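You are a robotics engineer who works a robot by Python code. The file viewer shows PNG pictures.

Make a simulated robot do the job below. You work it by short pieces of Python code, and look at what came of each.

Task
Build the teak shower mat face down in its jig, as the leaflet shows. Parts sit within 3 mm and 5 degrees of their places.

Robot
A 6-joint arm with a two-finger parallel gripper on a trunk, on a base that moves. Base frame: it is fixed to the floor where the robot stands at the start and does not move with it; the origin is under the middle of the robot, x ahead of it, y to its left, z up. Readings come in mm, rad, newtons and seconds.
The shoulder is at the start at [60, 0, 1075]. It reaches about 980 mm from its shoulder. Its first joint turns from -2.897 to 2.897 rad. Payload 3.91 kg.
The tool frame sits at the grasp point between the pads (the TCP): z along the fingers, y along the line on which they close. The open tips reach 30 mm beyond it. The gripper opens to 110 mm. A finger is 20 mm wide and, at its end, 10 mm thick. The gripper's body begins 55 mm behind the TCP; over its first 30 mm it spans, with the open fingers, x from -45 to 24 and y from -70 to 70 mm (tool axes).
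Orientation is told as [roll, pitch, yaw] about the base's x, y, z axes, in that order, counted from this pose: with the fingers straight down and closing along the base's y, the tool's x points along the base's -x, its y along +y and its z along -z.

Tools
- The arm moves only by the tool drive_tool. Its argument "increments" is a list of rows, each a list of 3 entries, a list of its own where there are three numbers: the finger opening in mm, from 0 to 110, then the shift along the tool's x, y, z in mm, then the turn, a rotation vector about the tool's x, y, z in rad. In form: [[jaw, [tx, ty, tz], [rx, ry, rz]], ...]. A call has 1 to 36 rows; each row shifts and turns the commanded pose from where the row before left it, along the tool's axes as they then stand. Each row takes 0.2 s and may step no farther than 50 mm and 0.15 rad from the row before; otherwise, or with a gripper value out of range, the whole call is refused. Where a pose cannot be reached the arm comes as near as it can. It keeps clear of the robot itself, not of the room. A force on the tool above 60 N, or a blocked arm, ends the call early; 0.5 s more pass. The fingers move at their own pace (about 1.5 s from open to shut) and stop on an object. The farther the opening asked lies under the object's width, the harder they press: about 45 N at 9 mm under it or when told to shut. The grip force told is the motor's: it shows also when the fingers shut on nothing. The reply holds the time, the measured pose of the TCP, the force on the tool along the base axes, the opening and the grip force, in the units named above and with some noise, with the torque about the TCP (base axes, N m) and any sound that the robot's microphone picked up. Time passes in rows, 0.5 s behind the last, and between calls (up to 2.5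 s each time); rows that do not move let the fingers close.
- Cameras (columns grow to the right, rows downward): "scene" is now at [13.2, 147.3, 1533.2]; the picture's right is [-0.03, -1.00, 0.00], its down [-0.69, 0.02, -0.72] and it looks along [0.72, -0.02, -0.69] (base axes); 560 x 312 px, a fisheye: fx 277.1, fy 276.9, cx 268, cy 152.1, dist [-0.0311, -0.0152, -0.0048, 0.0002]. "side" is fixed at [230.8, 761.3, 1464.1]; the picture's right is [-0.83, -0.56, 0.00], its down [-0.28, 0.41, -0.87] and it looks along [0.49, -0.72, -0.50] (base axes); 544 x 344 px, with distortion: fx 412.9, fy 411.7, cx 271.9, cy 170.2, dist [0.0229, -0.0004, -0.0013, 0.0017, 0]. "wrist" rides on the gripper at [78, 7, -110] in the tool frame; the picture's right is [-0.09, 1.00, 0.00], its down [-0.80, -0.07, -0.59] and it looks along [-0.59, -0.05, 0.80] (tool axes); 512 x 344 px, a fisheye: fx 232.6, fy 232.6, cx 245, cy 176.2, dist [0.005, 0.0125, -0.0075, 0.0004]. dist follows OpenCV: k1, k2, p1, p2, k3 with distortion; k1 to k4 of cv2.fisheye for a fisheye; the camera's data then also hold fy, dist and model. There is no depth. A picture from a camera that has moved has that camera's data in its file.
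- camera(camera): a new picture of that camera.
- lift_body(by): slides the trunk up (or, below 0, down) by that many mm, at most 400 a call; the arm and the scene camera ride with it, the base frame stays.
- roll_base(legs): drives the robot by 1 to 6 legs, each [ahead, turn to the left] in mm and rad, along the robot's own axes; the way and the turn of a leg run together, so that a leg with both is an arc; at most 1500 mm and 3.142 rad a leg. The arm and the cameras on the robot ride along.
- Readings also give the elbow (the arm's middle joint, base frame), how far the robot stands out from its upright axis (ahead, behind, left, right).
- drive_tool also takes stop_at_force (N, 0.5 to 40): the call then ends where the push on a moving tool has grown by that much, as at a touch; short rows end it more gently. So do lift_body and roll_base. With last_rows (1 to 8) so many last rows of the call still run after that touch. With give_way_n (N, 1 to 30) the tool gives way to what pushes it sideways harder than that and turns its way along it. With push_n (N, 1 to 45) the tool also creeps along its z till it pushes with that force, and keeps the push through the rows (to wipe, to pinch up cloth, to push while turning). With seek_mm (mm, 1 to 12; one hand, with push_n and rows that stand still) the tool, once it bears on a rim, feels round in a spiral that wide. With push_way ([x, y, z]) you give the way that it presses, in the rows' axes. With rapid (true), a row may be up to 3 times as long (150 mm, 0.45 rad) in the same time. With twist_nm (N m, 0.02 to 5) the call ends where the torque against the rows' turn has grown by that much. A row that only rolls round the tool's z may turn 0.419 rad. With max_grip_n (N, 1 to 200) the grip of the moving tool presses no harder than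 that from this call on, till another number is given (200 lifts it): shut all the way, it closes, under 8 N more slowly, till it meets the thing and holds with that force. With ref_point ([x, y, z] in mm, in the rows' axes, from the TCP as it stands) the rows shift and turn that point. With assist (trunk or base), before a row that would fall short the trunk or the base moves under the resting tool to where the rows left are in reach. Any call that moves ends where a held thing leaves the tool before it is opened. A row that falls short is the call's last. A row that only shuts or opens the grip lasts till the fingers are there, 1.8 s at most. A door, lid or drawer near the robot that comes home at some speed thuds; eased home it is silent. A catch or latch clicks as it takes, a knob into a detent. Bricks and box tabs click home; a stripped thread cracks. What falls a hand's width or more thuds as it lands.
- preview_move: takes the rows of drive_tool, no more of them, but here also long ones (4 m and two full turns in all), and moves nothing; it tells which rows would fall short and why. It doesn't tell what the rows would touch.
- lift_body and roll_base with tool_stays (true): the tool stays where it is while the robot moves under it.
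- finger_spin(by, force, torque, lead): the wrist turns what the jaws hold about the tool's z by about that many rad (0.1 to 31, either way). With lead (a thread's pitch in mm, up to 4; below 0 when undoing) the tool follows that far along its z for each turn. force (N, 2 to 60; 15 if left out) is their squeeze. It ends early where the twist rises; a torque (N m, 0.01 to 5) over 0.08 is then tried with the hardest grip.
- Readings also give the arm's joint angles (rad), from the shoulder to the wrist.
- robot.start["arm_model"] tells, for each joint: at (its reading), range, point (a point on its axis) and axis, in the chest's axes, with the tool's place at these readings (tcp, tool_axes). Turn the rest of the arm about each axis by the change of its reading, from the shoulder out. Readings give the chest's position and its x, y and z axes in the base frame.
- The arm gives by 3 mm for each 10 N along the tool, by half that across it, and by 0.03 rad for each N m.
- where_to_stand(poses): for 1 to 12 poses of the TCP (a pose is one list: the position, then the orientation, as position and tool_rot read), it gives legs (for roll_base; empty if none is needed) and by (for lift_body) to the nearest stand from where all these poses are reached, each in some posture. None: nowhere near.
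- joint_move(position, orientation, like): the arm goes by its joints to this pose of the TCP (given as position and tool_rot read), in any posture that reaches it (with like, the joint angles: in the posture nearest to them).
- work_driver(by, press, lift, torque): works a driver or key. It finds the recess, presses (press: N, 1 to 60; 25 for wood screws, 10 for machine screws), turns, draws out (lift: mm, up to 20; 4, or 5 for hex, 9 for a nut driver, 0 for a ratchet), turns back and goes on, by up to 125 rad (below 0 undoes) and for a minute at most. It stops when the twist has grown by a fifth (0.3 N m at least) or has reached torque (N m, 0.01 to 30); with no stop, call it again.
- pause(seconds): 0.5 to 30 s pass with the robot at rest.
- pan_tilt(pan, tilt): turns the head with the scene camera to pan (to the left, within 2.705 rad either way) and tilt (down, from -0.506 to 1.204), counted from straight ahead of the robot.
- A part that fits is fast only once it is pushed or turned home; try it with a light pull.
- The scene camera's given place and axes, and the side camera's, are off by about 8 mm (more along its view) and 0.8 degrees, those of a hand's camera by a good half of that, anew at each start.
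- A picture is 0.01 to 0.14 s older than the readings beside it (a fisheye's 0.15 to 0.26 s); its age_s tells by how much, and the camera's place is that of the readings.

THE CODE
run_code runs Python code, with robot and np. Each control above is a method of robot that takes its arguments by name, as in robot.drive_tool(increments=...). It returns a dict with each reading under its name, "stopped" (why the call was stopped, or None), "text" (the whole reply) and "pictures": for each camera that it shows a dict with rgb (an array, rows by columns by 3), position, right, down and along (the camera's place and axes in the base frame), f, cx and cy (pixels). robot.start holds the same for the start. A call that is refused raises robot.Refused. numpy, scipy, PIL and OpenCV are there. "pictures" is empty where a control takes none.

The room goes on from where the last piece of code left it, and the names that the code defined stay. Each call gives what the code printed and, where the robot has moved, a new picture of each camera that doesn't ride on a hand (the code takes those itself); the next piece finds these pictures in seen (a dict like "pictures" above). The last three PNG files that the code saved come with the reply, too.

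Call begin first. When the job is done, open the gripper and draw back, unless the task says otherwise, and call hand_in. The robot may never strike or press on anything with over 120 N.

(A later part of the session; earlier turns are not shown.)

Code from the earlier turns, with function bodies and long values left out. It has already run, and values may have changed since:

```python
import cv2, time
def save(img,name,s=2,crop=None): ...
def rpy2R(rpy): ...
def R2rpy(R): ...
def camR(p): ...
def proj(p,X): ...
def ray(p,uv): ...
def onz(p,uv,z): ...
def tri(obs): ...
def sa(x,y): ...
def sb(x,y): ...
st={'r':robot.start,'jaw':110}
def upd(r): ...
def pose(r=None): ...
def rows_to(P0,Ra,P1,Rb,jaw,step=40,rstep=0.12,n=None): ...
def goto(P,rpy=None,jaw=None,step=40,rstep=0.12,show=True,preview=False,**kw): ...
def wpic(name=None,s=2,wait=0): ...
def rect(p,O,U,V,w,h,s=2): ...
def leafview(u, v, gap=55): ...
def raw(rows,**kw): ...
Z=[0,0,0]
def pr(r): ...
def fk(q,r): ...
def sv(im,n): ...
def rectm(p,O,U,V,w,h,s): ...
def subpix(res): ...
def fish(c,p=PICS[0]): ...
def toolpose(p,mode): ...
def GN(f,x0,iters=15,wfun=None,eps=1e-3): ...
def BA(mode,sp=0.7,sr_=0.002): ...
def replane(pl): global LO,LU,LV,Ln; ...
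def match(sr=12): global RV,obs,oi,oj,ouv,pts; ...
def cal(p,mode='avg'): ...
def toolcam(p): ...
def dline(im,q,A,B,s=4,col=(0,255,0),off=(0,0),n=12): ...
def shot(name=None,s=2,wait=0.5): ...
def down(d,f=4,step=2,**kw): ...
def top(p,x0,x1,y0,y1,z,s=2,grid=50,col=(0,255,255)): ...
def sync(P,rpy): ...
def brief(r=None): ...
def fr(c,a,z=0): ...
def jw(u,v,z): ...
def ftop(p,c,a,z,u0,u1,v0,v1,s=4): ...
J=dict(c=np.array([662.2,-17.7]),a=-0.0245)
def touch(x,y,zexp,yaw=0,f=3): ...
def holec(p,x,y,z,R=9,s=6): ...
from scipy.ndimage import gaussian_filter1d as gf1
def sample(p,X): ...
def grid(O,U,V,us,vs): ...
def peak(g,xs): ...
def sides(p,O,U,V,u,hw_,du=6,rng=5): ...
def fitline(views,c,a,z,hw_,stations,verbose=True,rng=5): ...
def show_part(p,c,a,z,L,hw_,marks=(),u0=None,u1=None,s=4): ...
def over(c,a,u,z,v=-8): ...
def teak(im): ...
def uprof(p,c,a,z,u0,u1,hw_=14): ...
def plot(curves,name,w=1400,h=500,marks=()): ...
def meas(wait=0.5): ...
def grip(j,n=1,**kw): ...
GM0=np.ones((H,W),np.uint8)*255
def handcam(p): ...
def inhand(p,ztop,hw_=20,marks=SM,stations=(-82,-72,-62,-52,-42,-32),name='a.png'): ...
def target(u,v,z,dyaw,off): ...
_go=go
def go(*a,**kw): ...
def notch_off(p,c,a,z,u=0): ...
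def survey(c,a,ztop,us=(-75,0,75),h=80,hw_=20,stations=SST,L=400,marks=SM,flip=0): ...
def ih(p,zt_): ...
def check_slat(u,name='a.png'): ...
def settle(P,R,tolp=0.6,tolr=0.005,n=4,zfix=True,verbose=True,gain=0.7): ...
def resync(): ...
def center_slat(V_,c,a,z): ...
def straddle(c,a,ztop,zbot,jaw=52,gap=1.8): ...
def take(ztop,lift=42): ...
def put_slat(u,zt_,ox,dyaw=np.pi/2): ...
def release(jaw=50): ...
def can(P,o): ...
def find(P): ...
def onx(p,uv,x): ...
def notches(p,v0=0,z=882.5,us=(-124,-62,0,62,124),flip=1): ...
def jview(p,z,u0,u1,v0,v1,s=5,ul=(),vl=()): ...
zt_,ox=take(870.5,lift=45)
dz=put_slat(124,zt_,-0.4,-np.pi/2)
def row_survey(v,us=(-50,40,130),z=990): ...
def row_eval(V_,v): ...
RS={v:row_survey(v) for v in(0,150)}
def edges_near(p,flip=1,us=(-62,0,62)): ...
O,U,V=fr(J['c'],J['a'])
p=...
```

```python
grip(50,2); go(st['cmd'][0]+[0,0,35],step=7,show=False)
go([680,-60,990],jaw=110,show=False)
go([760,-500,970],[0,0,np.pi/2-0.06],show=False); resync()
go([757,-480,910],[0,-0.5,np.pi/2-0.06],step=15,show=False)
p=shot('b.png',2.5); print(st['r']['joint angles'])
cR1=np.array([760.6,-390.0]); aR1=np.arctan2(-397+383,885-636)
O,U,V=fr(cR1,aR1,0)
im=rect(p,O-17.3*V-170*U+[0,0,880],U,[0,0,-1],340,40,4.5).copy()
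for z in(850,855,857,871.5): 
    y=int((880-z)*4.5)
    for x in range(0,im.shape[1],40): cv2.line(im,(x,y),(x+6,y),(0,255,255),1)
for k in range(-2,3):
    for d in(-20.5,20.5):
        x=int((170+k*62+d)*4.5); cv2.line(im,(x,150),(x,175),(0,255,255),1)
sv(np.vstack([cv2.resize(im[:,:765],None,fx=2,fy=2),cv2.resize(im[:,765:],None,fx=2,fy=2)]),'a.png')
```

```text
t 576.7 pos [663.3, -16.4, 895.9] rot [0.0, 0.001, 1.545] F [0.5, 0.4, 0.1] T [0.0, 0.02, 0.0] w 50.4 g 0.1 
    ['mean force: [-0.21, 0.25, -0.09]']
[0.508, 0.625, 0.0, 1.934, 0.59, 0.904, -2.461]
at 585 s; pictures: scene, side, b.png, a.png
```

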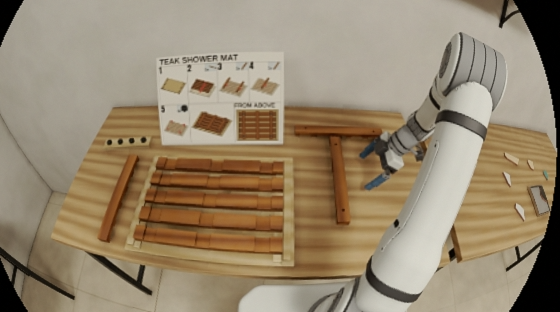

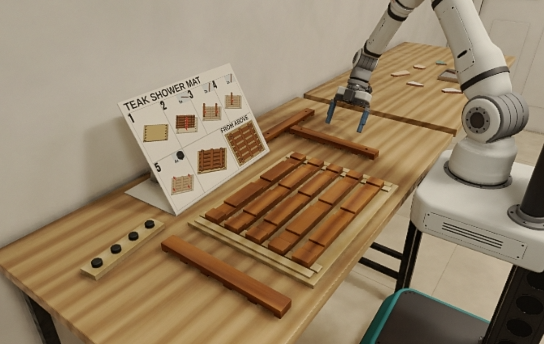

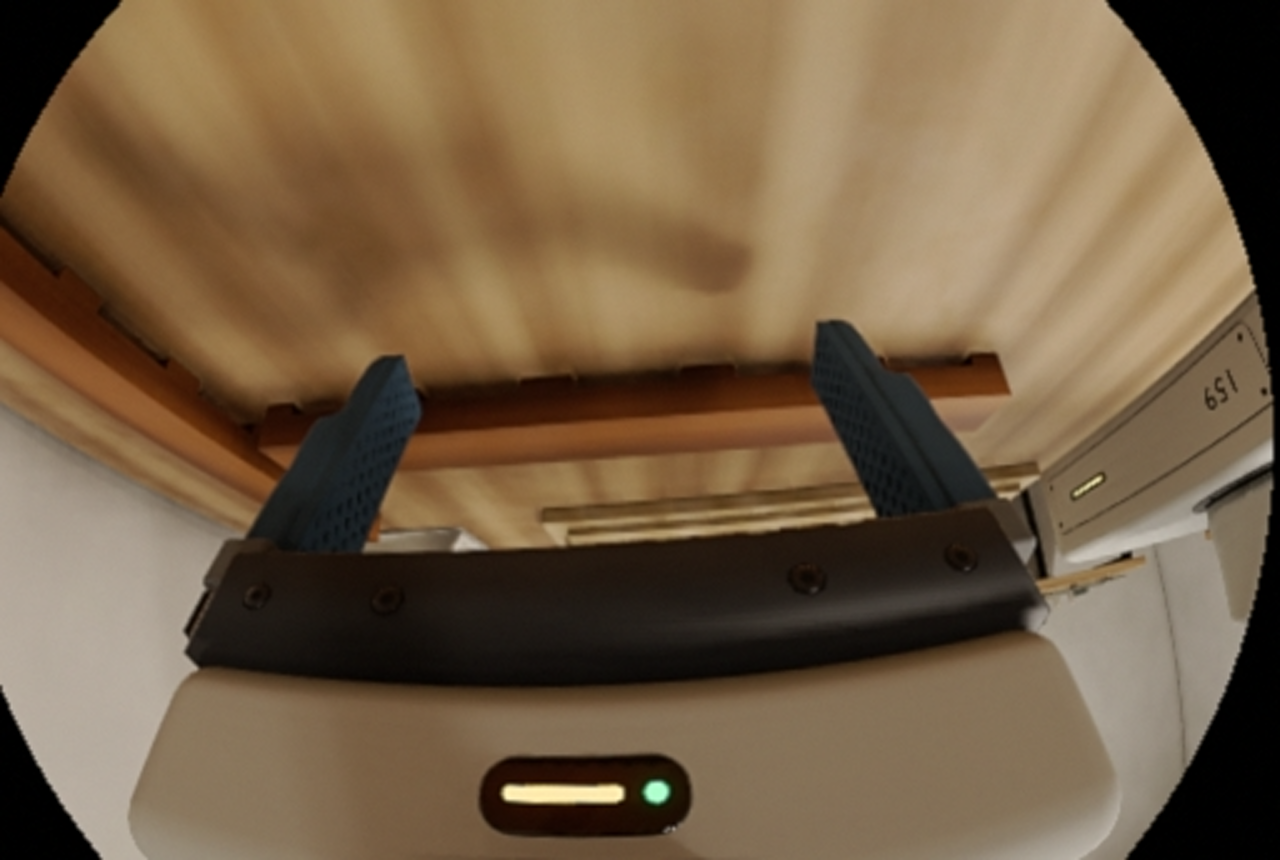

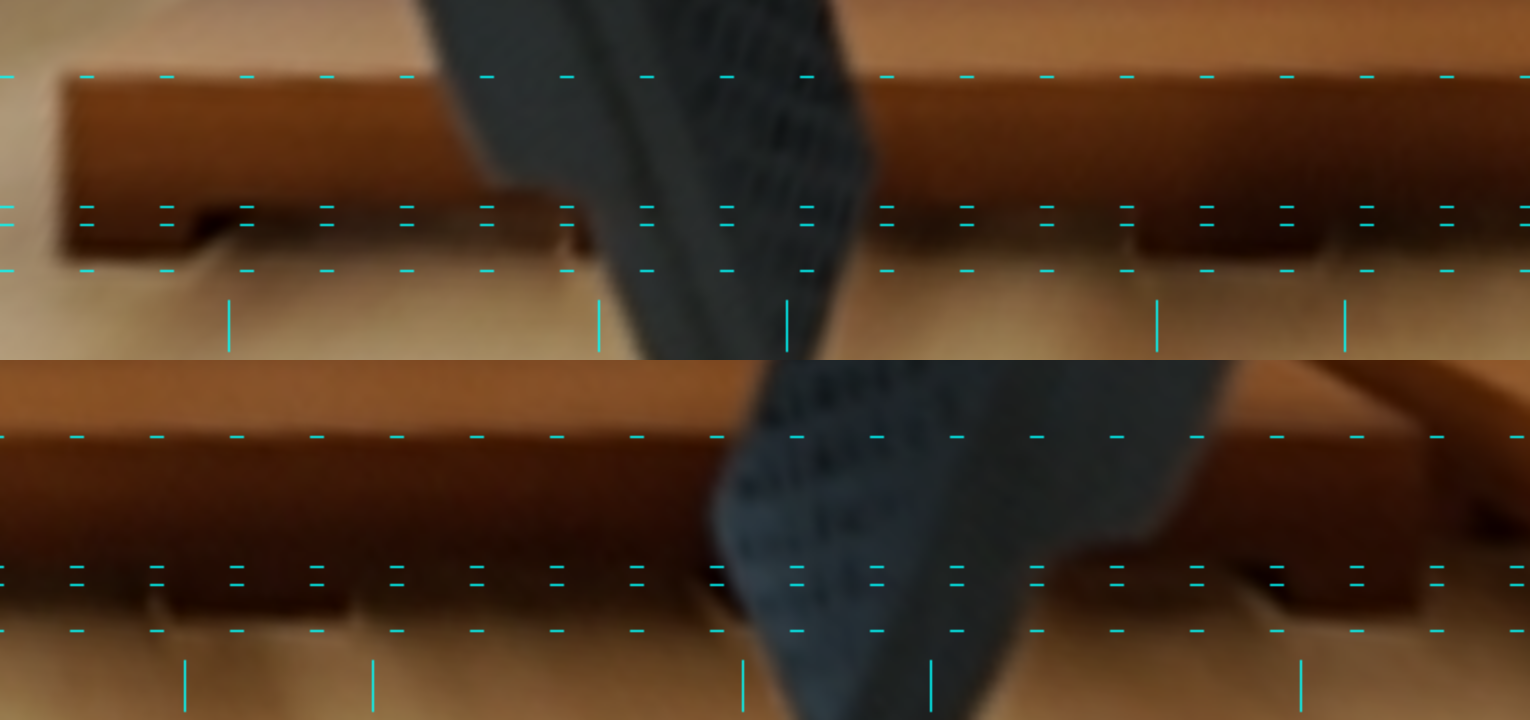

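```python
go([757,-480,970],[0,0,np.pi/2-0.06],step=15,show=False)
go([760,-420,970],[0,0,aR1],show=False); resync()
RST=[-145,-105,-85,-65,-45,-25,-5,15,35,55,75,95,145]
RM=(-160,-124,0,124,160)
def rail_survey(c,a,ztop=871.8,us=(-100,-50,30,110,170),h=75):
    c=np.array(c,float); V_=[]
    for u in us:
        go(over(c,a,u,ztop+h),[0,0,a],jaw=110,show=False); V_.append(shot())
    c,a=fitline(V_,c,a,ztop,17.5,RST,rng=7); c,a=fitline(V_,c,a,ztop,17.5,RST)
    O,U,V=fr(c,a,ztop); res={-124:[],124:[]}
    for p in V_:
        for u in(-124,124):
            X=O+u*U; d=(X-p['position'])@U
            if -3<d<135:
                Xh,dia=holec(p,X[0],X[1],ztop,R=10); res[u].append(((Xh-O)@U-u,(Xh-O)@V)); print(' hole',u,round(d),np.round(res[u][-1],2),round(dia,1))
    sv(np.hstack([show_part(p,c,a,ztop,320,17.5,RM,s=3) for p in V_]),'a.png')
    return c,a,V_,res
cR1,aR1,V_,res=rail_survey(cR1,aR1)
```

```text
line [ 760.6  -389.96] -0.0586 n 30 / 30 u -145.0 145.0 res 0.58 width 36.18
line [ 760.6  -389.96] -0.0586 n 30 / 30 u -145.0 145.0 res 0.58 width 36.18
 hole -124 50 [-0.4  -0.66] 7.7
 hole -124 1 [-1.31  0.48] 8.0
 hole 124 89 [-0.36 -0.78] 7.7
 hole 124 29 [-0.19  0.13] 7.8
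at 598 s; pictures: scene, side, a.png
```

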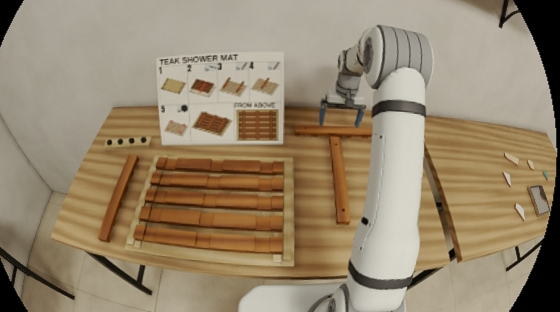

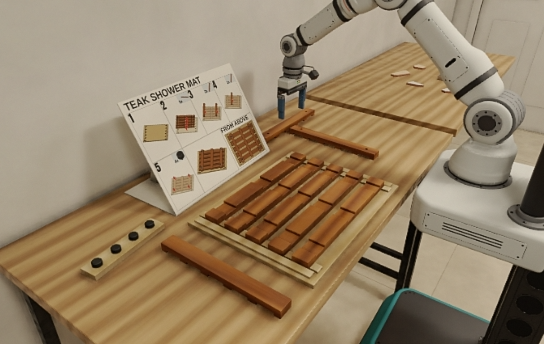

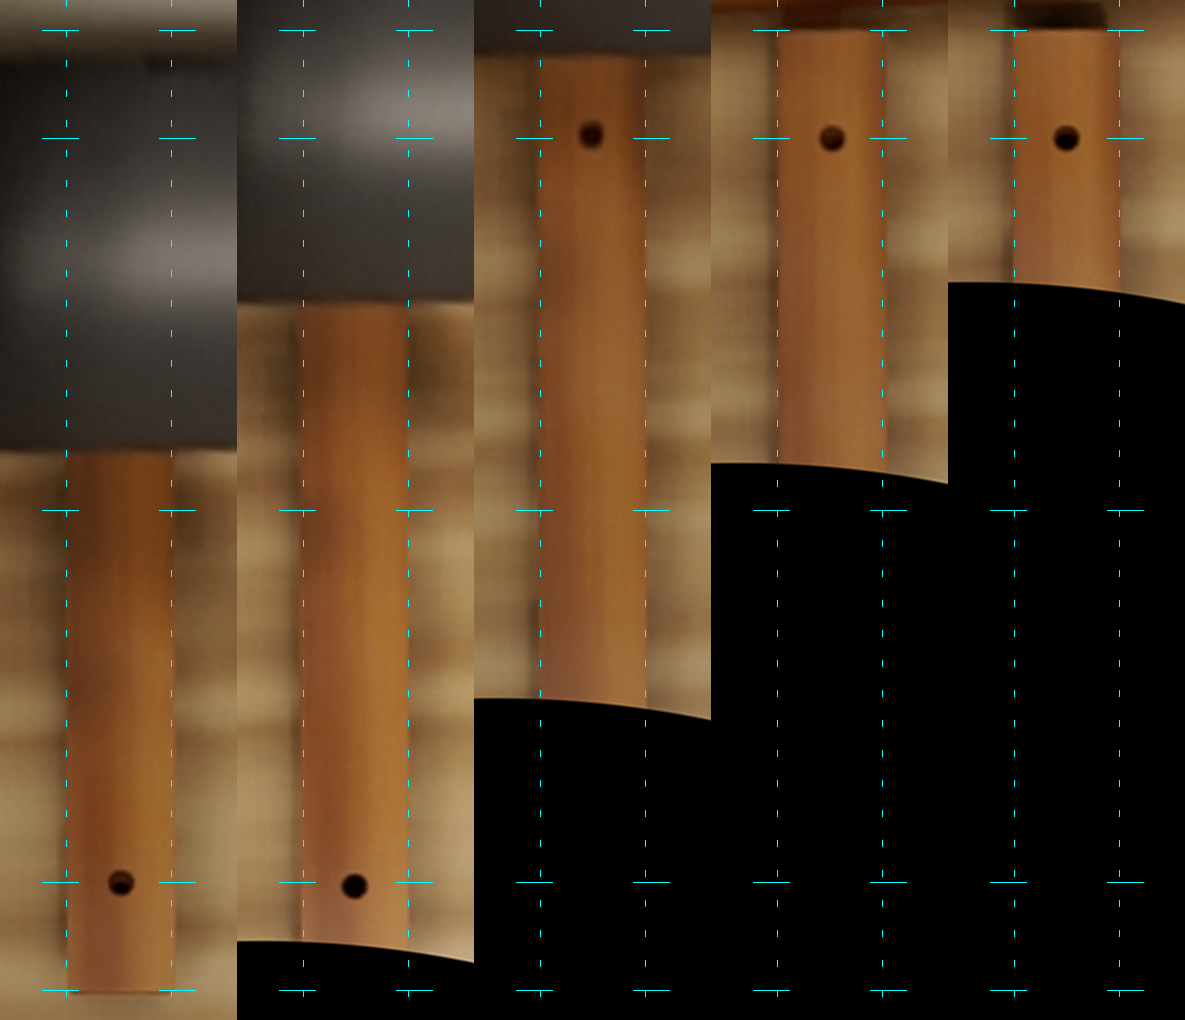

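```python
O,U,V=fr(cR1,aR1); cR=(O-0.5*U-0.6*V)[:2]
def ihr(p,zt_):
    q=handcam(p); return fitline([q],[0,0],0,zt_,18,(-82,-72,-62,-52,-42,-32))
def take_rail(c,a,ztop=871.3,depth=9.5,jaw=52,lift=40):
    p=straddle(c,a,ztop,ztop-depth,jaw=jaw,gap=0)
    for i in range(2):
        e=p['P'][2]-(ztop-depth+30)
        if abs(e)<0.8: break
        go(st['cmd'][0]-[0,0,e*0.8],show=False); p=shot()
    Ps=[p['P']]
    grip(0,2); pg=shot(); Ps.append(pg['P']); zt_=ztop-np.mean(Ps,0)[2]
    O,U,V=fr(c,a); ox=(O-np.mean(Ps,0))@U; print('grasp',Ps,R2rpy(pg['R'])*1000,'ox',ox,'zt',zt_); ihr(pg,zt_+.5)
    go(st['cmd'][0]+[0,0,5],step=2.5,show=False); ihr(shot(wait=3),zt_+.5); brief()
    go(st['cmd'][0]+[0,0,lift-5],step=8,show=False); ihr(shot('c.png'),zt_+.5); brief()
    return zt_,ox
zt_,ox=take_rail(cR,aR1)
```

```text
settled 1 err [ 0.53 -0.46 -0.62] [ 1.14 -1.76 -2.87]
t 603.6 pos [759.6, -390.5, 891.7] rot [-0.001, 0.001, -0.056] F [-0.3, -0.7, 0.1] T [0.0, 0.0, -0.02] w 51.8 g 0.2 
[ 759.13 -390.59  892.23] [ -0.34   1.48 -55.42]
t 605.1 pos [759.9, -390.6, 891.6] rot [-0.001, 0.001, -0.056] F [-0.2, -0.1, 0.7] T [0.0, 0.02, 0.0] w 35.3 g 44.9 
    ['mean force: [-0.13, -0.19, 0.0]']
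grasp [array([ 759.13, -390.59,  892.23]), array([ 759.31, -390.59,  891.97])] [ -0.39   2.12 -55.35] ox 0.8451000848866724 zt -20.80124745957471
line [0.   0.69] -0.0016 n 5 / 5 u -72.0 -32.0 res 0.01 width 36.38
line [-0.    0.69] -0.002 n 5 / 5 u -72.0 -32.0 res 0.03 width 36.37
t 609.9 pos [758.7, -391.3, 897.0] rot [-0.001, 0.001, -0.056] F [-0.3, 0.6, -1.2] T [0.02, 0.02, 0.0] w 35.1 g 44.9 
    ['mean force: [0.02, -0.11, -1.33]']
line [0.  0.7] -0.002 n 5 / 5 u -72.0 -32.0 res 0.01 width 36.27
t 611.8 pos [759.3, -391.0, 933.6] rot [-0.001, 0.001, -0.056] F [-0.2, 0.2, -0.9] T [-0.02, -0.02, -0.03] w 35.1 g 44.7 
    ['mean force: [0.05, 0.16, -1.52]']
at 612 s; pictures: scene, side, c.png
```

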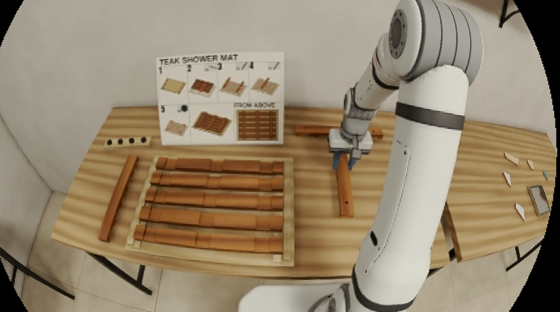

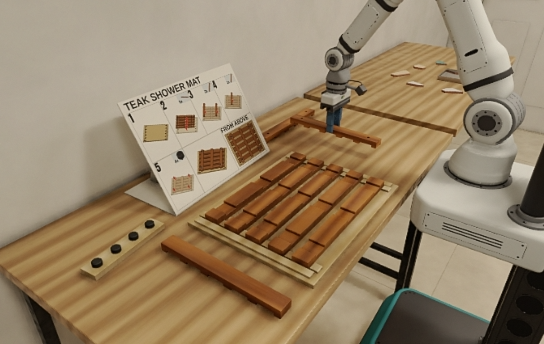

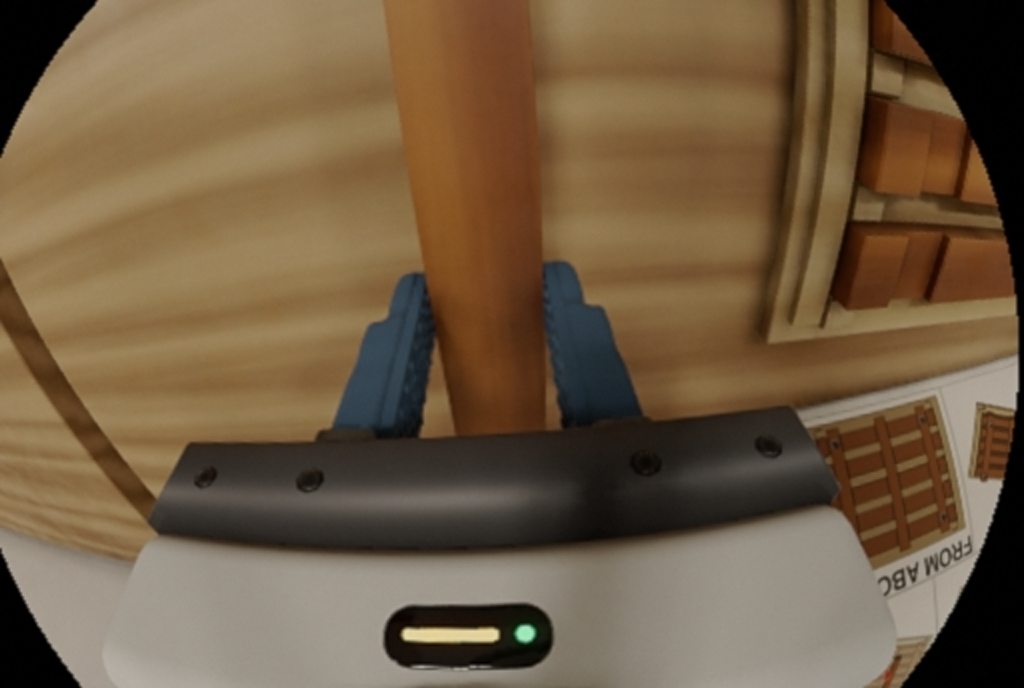

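```python
def hover_rail(v,zt_,ox,u0=0.3,dyaw=0):
    P,o=target(u0,v,890.3-zt_+14,dyaw,(ox,0))
    go([P[0],P[1],st['cmd'][0][2]],o,step=10,rstep=0.04,show=False)
    p=settle([P[0],P[1],pose()[0][2]],o,1.2,0.006,n=2,zfix=False)
    go(st['cmd'][0]-[0,0,p['P'][2]-P[2]],step=2,show=False,stop_at_force=4)
    assert not st['r']['stopped']
    p=settle(P,o,0.6,0.004,n=4); ihr(p,zt_+.5); brief()
    return p,P
go([668,-380,936],[0,0,J['a']],step=10,show=False)
p,Pt=hover_rail(150,zt_,ox)
save(p['rgb'],'c.png',3)
ps=robot.camera(camera='side')['pictures']['side']; save(ps['rgb'],'b.png',7,(170,170,350,300))
```

```text
settled 1 err [ 0.27 -0.16  0.  ] [1.95 2.19 2.82]
settled 1 err [-0.14 -0.53 -0.53] [1.67 0.94 3.61]
line [-0.    0.41] -0.0085 n 5 / 5 u -72.0 -32.0 res 0.08 width 36.56
t 630.2 pos [665.6, 132.4, 925.6] rot [-0.003, -0.001, -0.027] F [0.1, 0.1, -2.0] T [-0.02, 0.04, -0.01] w 35.1 g 45.3 
    ['mean force: [-0.14, -0.2, -1.18]']
at 630 s; pictures: scene, side, c.png, b.png
```

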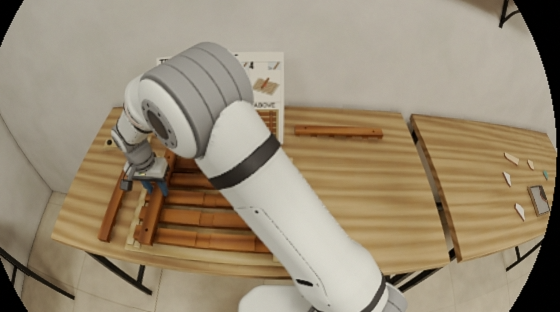

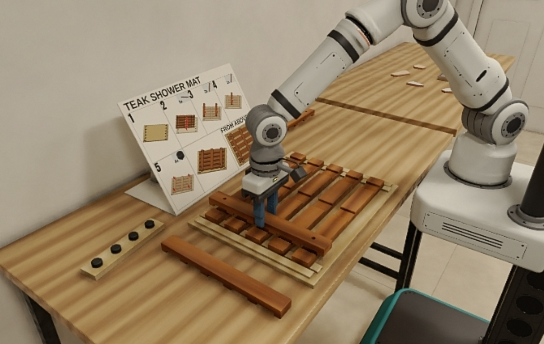

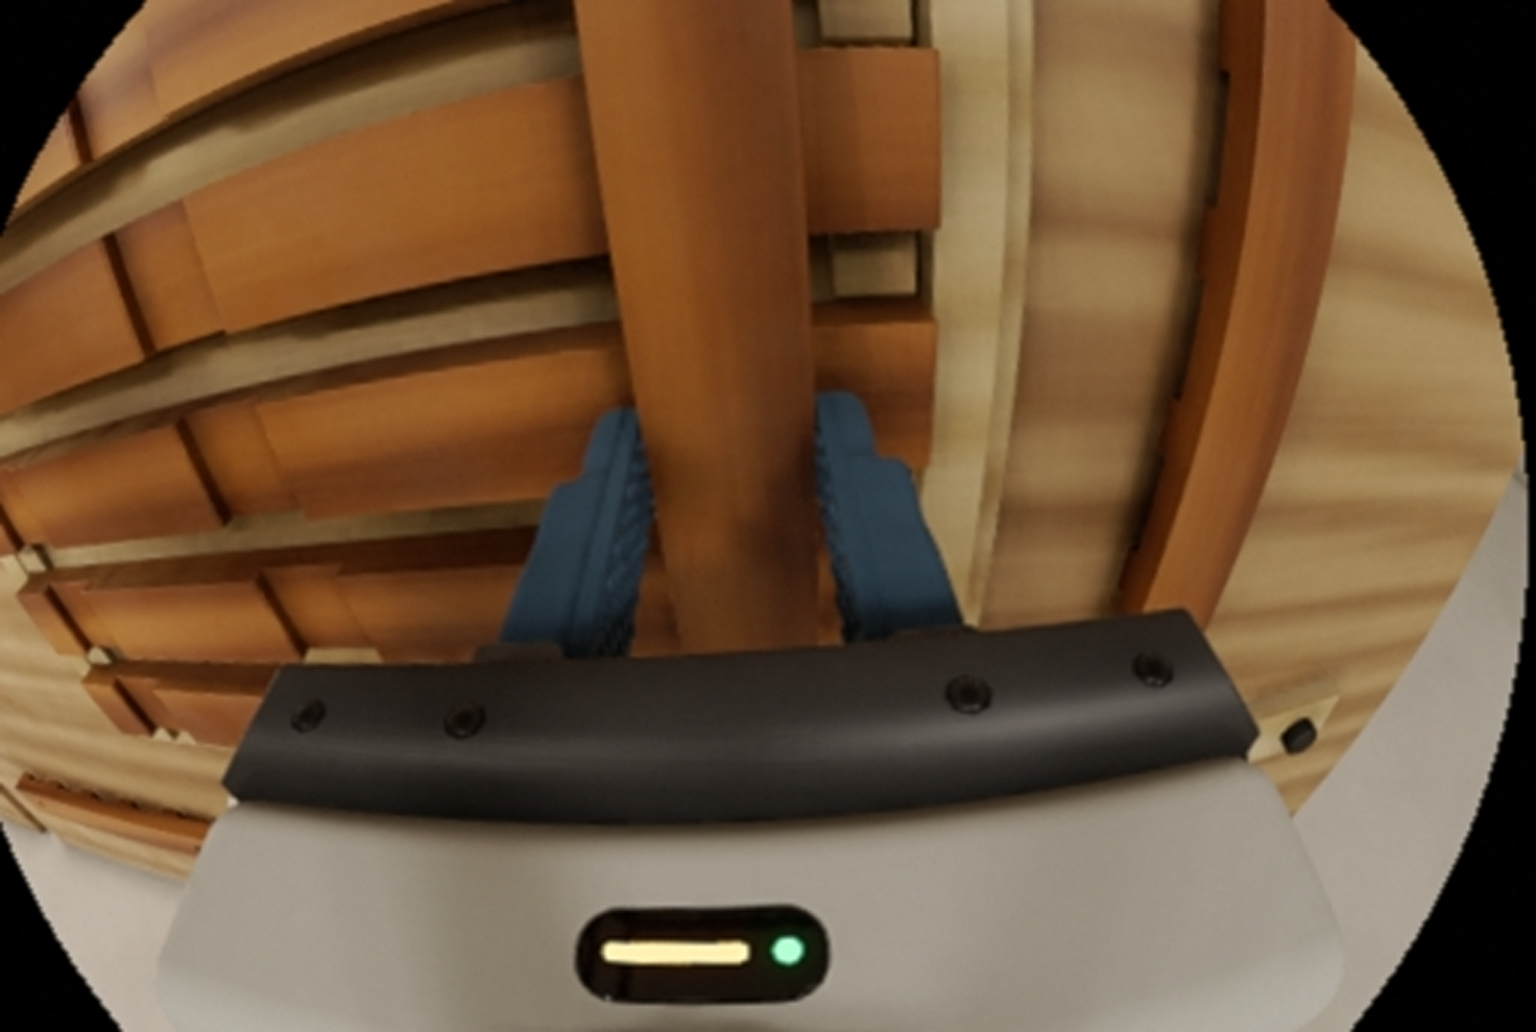

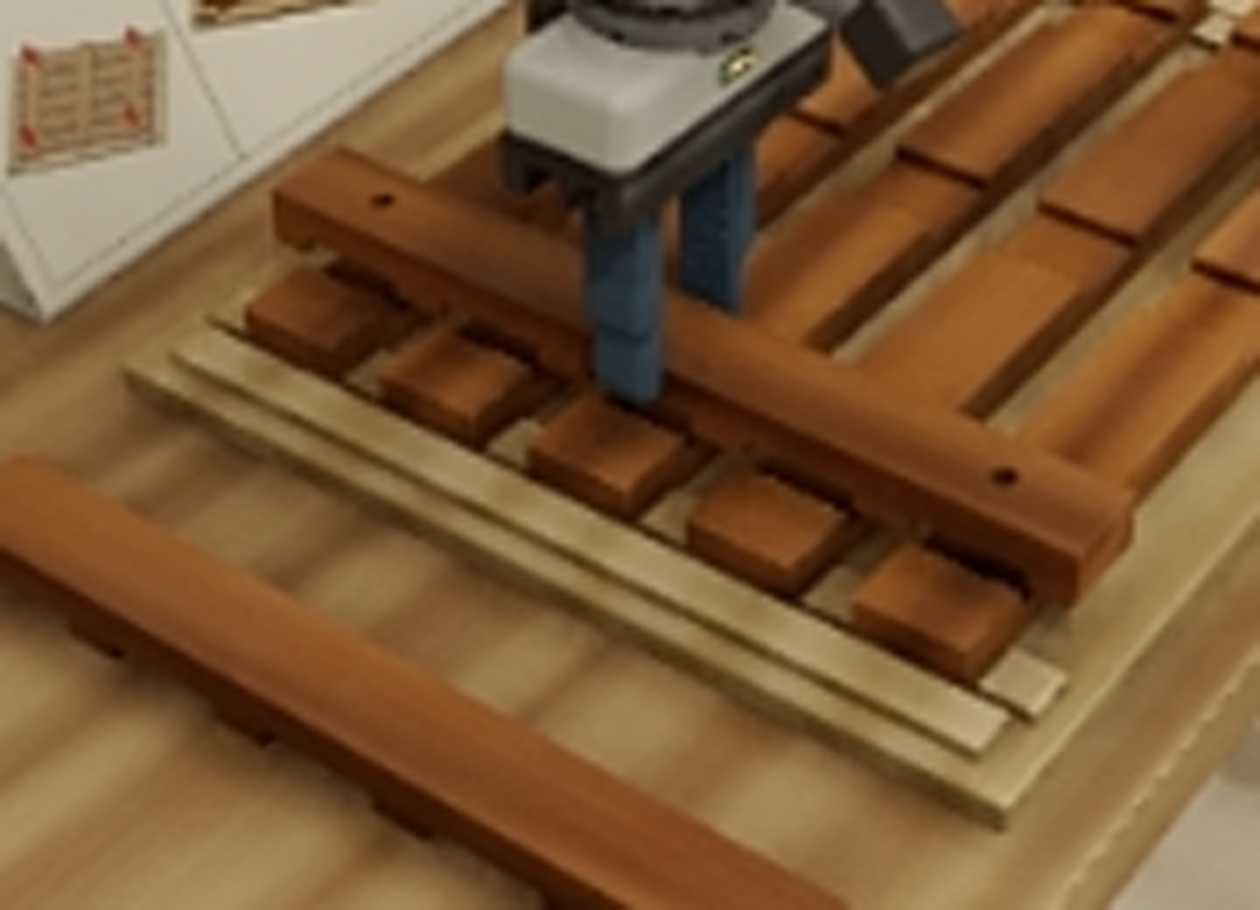

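```python
r=go(st['cmd'][0]-[0,0,16],step=1,stop_at_force=6,show=False)
p=shot(); brief(); print('at',p['P'],R2rpy(p['R'])*1000,'want',Pt[:2],890.3-zt_); ihr(p,zt_+.5)
ps=robot.camera(camera='side')['pictures']['side']; save(ps['rgb'],'b.png',7,(170,170,350,300))
```

```text
t 633.2 pos [665.3, 132.0, 916.5] rot [-0.001, 0.005, -0.025] F [0.6, 0.8, 1.1] T [-0.01, -0.01, 0.02] w 35.1 g 45.2 STOP: stopped in row 13: the force on the tool changed by as much as was asked; the commanded pose now lies on the row's line, as far along as the tool got
t 633.7 pos [665.3, 132.0, 916.5] rot [-0.001, 0.005, -0.025] F [1.0, 0.4, 0.1] T [0.01, 0.01, -0.01] w 35.1 g 45.5 
    ['mean force: [0.15, -0.38, 0.95]']
at [665.56 131.98 916.6 ] [ -0.19   4.98 -25.45] want [665.33 132.27] 911.1012474595747
line [-0.    0.57] -0.004 n 5 / 5 u -72.0 -32.0 res 0.07 width 36.38
at 634 s; pictures: scene, side, b.png
```

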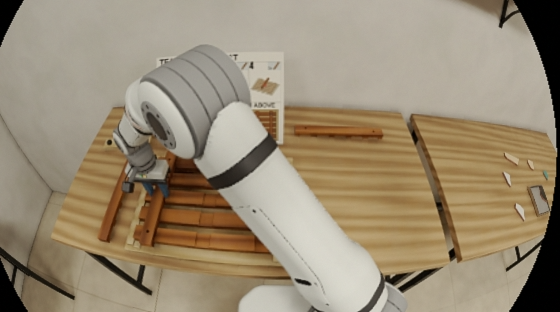

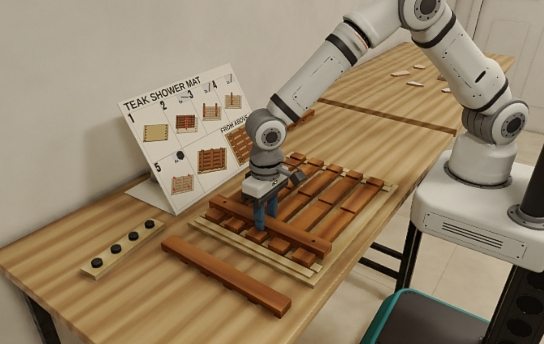

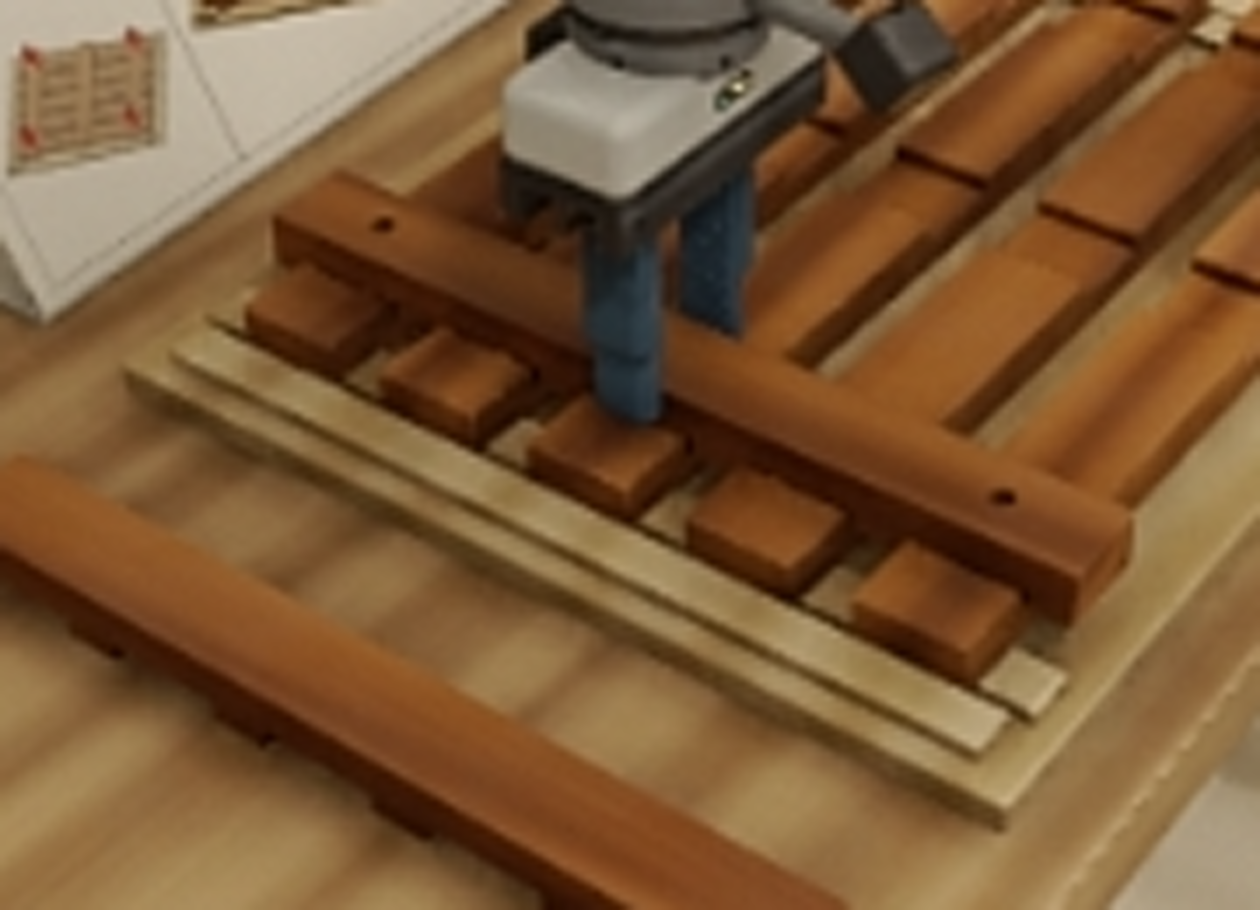

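```python
def mf():
    r=upd(robot.pause(seconds=0.8)); t=[l for l in r['text'].split('\n') if l.startswith('mean force')][0]
    return np.array(eval(t.split(':')[1]))
def push_steps(n,dz=1.5,fmax=20):
    for i in range(n):
        r=go(st['cmd'][0]-[0,0,dz],step=dz,show=False)
        ex=[l for l in r['text'].split('\n') if 'sound' in l.lower() or 'heard' in l.lower() or 'click' in l.lower()]
        F=mf(); p=cal(wpic()); print(i,'cmd z',round(st['cmd'][0][2],1),p['P'],R2rpy(p['R'])*1000,'F',F,'T',st['r']['wrist_torque'],ex)
        if F[2]>fmax: break
    return p
p=push_steps(8)
ihr(p,zt_+.5)
ps=robot.camera(camera='side')['pictures']['side']; save(ps['rgb'],'b.png',7,(170,170,350,300))
```

```text
0 cmd z 915.0 [665.47 131.99 916.61] [ -0.13   3.92 -25.46] F [ 2.37 -0.21  2.99] T [0.01, 0.07, 0.03] []
1 cmd z 913.5 [665.58 132.04 916.53] [ -0.22   5.23 -25.41] F [-0.01 -0.67  4.68] T [-0.02, 0.07, 0.03] []
2 cmd z 912.0 [666.13 132.34 911.89] [ -2.06   2.89 -24.7 ] F [ 1.07 -0.76  7.4 ] T [-0.01, -0.01, 0.08] []
3 cmd z 910.5 [665.72 131.82 911.52] [  0.05  -0.24 -23.98] F [ 2.79 -0.41  2.47] T [-0.04, -0.01, 0.0] []
4 cmd z 909.0 [665.73 131.83 911.47] [ -0.41  -0.81 -24.46] F [ 2.75 -0.68  4.69] T [-0.02, -0.04, 0.01] []
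5 cmd z 907.5 [665.74 131.83 911.48] [ -0.41  -0.92 -24.46] F [ 2.76 -0.85  8.91] T [-0.11, 0.02, 0.0] []
6 cmd z 906.0 [665.75 131.83 911.48] [ -0.37  -1.   -24.46] F [ 2.32 -1.26 10.86] T [-0.1, -0.02, 0.0] []
7 cmd z 904.5 [665.71 131.84 911.49] [ -0.33  -1.14 -24.44] F [ 2.21 -1.65 15.05] T [-0.15, 0.04, -0.04] []
line [0.   0.73] 0.0012 n 5 / 5 u -72.0 -32.0 res 0.18 width 36.33
at 643 s; pictures: scene, side, b.png
```

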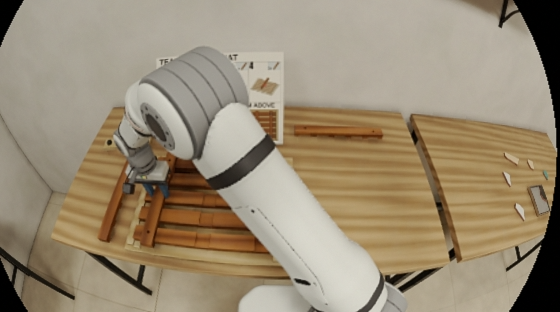

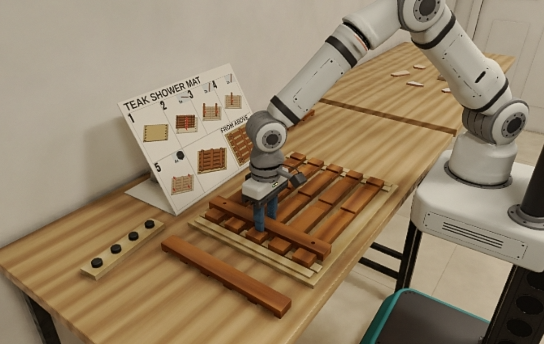

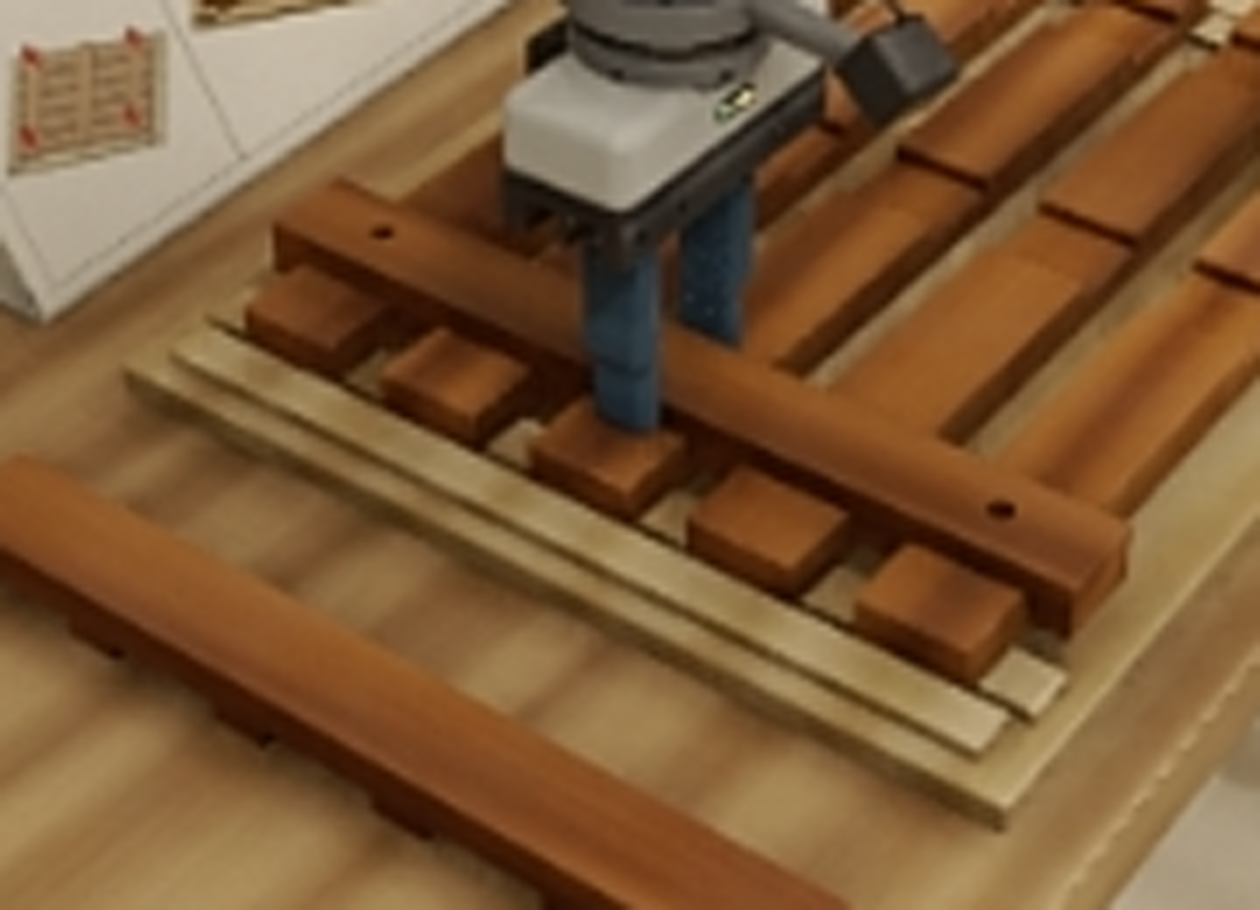

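```python
go([*st['cmd'][0][:2],911.5],step=2)
grip(50,2); go(st['cmd'][0]+[0,0,25],step=5,show=False)
def sounds(r): return [l for l in r['text'].split('\n') if not any(l.startswith(k) for k in ['t:','position','tool_rot','ft_force','wrist_torque','width','grip_force','joint angles','elbow','trunk travel','robot x','stands out','chest','head pan','joints allow','stopped in row','mean force'])]
def press(u,v,ztop,F=25,yaw=None,up=14):
    yaw=J['a'] if yaw is None else yaw
    go(jw(u,v,ztop+30+up),[0,0,yaw],jaw=0,step=20,show=False)
    go(jw(u,v,ztop+30+5),step=5,show=False)
    r=_go(jw(u,v,ztop+30-5),step=1,stop_at_force=3,show=False) if False else None
    P0=st['cmd'][0].copy(); rows=[[0,[0,0,1],Z]]*12
    r=raw(rows,stop_at_force=3); st['cmd']=(np.r_[P0[:2],pose()[0][2] if r['stopped'] else P0[2]-12],st['cmd'][1])
    z0=shot()['P'][2]-30; s=sounds(r)
    r=go(st['cmd'][0]-[0,0,F*0.36],step=1.5,show=False); s+=sounds(r)
    Fm=mf(); z1=cal(wpic())['P'][2]-30
    print('press',u,v,'touch',round(z0,1),'pressed',round(z1,1),'F',Fm,s)
    go(jw(u,v,ztop+30+up),step=5,show=False)
go(st['cmd'][0],jaw=0,hold=2,show=False)
for u in(0,-100,100): press(u,150,890.3)
```

```text
t 644.3 pos [665.1, 131.9, 911.8] rot [-0.001, -0.001, -0.025] F [2.0, 0.6, 0.2] T [-0.01, -0.08, -0.03] w 35.2 g 44.8 
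t 645.3 pos [664.7, 132.1, 911.9] rot [-0.001, 0.001, -0.025] F [0.2, -0.4, -0.9] T [0.01, 0.0, 0.06] w 50.0 g 0.0 
    ['mean force: [1.16, -0.28, 0.32]']
press 0 150 touch 890.3 pressed 890.5 F [ 1.55 -1.31 19.52] []
press -100 150 touch 890.1 pressed 889.7 F [ 2.02  0.5  20.43] []
press 100 150 touch 890.2 pressed 890.5 F [-0.95 -1.5  17.98] []
at 674 s; pictures: scene, side
```

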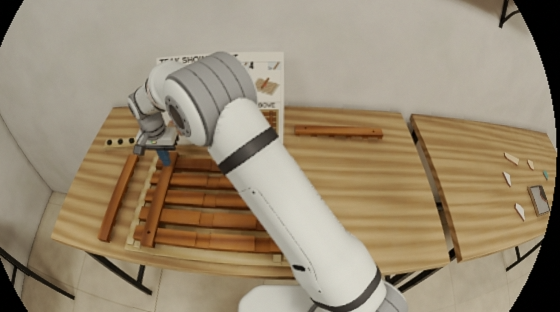

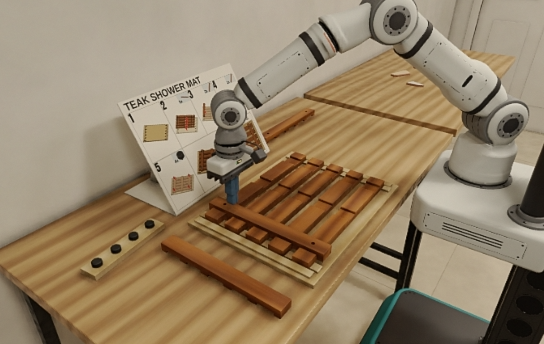

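```python
go(st['cmd'][0]+[0,0,50],show=False)
go([740,-300,990],jaw=110,show=False)
aR2=np.pi/2-0.026
go([850,-450,980],[0,0,aR2],show=False); resync()
cR2,aR2,V_,res=rail_survey([955.7,-424.5],aR2,us=(-130,-60,20,90,100))
```

```text
line [ 953.52 -424.44] 1.5462 n 33 / 34 u -145.0 145.0 res 0.46 width 36.4
line [ 953.53 -424.44] 1.5463 n 33 / 34 u -145.0 145.0 res 0.46 width 36.4
 hole -124 81 [-0.05  0.75] 8.2
 hole -124 12 [-0.42  0.62] 8.1
 hole 124 109 [0.88 0.44] 7.8
 hole 124 99 [-0.81  0.53] 8.0
at 689 s; pictures: scene, side, a.png
```

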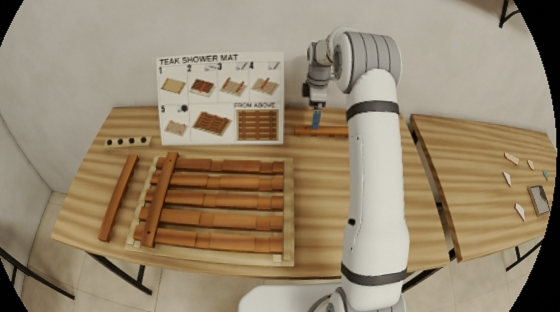

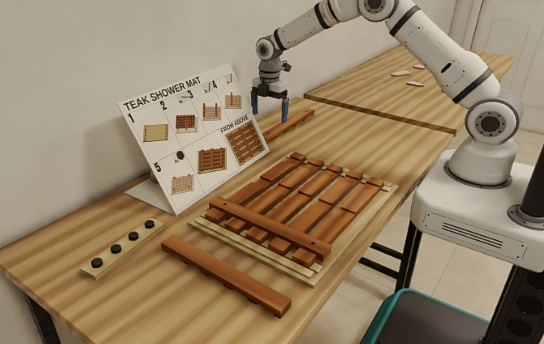

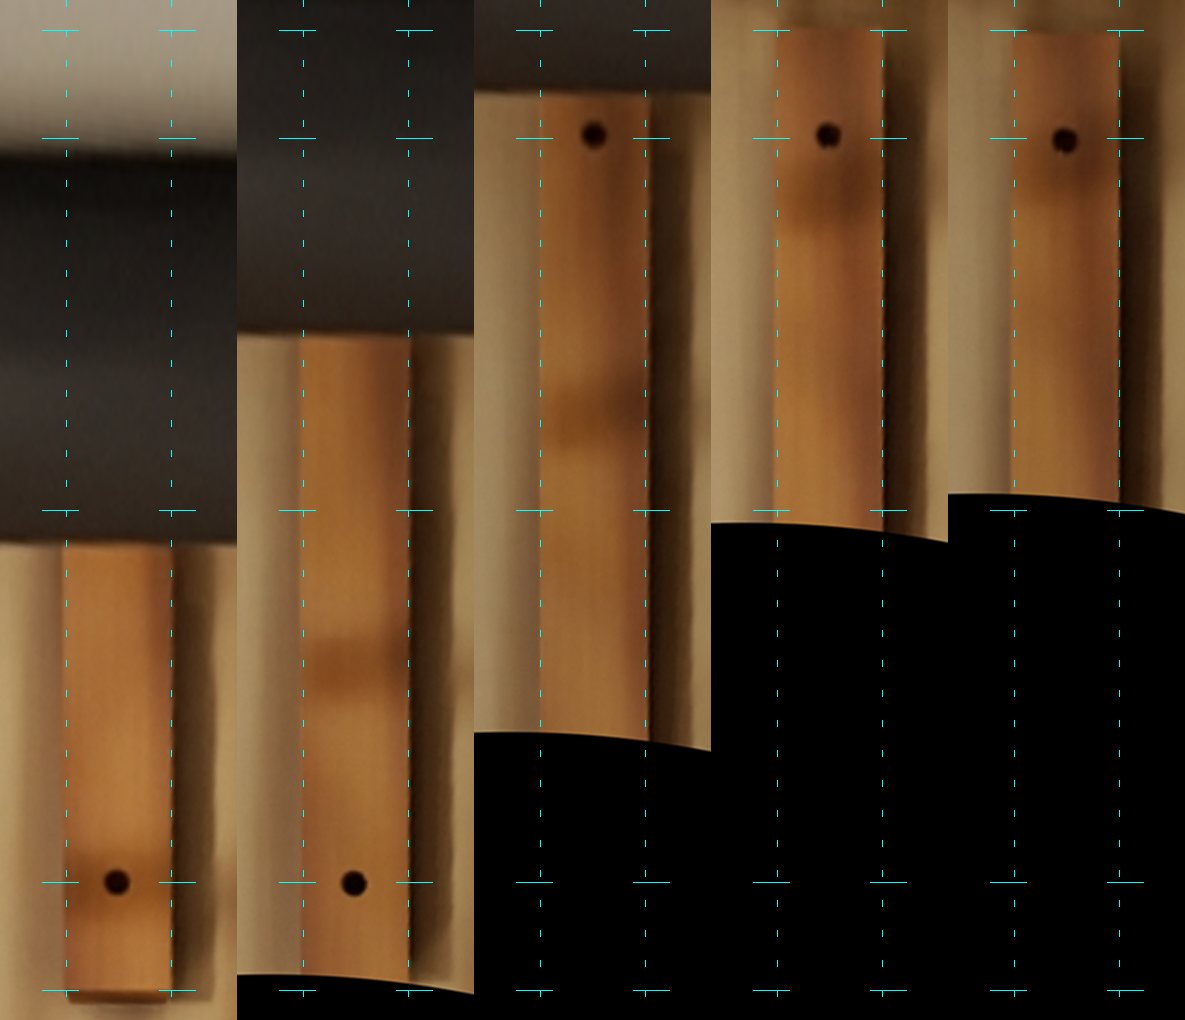

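```python
O,U,V=fr(cR2,aR2); cR=(O-0.1*U-0.1*V)[:2]
zt_,ox=take_rail(cR,aR2)
```

```text
settled 3 err [ 0.49 -0.21  0.29] [-0.15 -1.44 -3.42]
t 695.6 pos [951.9, -425.0, 891.5] rot [0.001, -0.001, 1.55] F [0.6, 0.6, 0.2] T [0.04, 0.04, -0.01] w 51.7 g 0.1 
[ 952.97 -424.46  891.75] [   1.19   -1.31 1549.54]
t 697.3 pos [951.9, -424.8, 891.1] rot [0.003, -0.001, 1.55] F [-0.2, 0.5, 0.1] T [0.02, -0.03, 0.02] w 35.0 g 44.4 
    ['mean force: [-0.17, -0.18, 0.07]']
grasp [array([ 952.97, -424.46,  891.75]), array([ 952.77, -424.41,  891.75])] [   2.6    -1.31 1549.59] ox -0.09383289715166039 zt -20.45321230472291
line [0.   0.59] -0.0026 n 5 / 5 u -72.0 -32.0 res 0.03 width 36.33
line [0.   0.57] -0.0027 n 5 / 5 u -72.0 -32.0 res 0.03 width 36.32
t 701.5 pos [952.5, -424.0, 896.5] rot [0.003, -0.001, 1.55] F [-0.8, 0.5, -2.1] T [-0.01, 0.0, 0.02] w 35.0 g 44.4 
    ['mean force: [0.09, -0.01, -1.47]']
line [-0.    0.57] -0.0029 n 5 / 5 u -72.0 -32.0 res 0.03 width 36.15
t 703.4 pos [952.3, -425.4, 932.1] rot [0.003, -0.001, 1.55] F [-1.2, -0.6, -1.4] T [-0.01, -0.02, 0.0] w 35.0 g 44.4 
    ['mean force: [-0.3, -0.11, -1.37]']
at 703 s; pictures: scene, side, c.png
```

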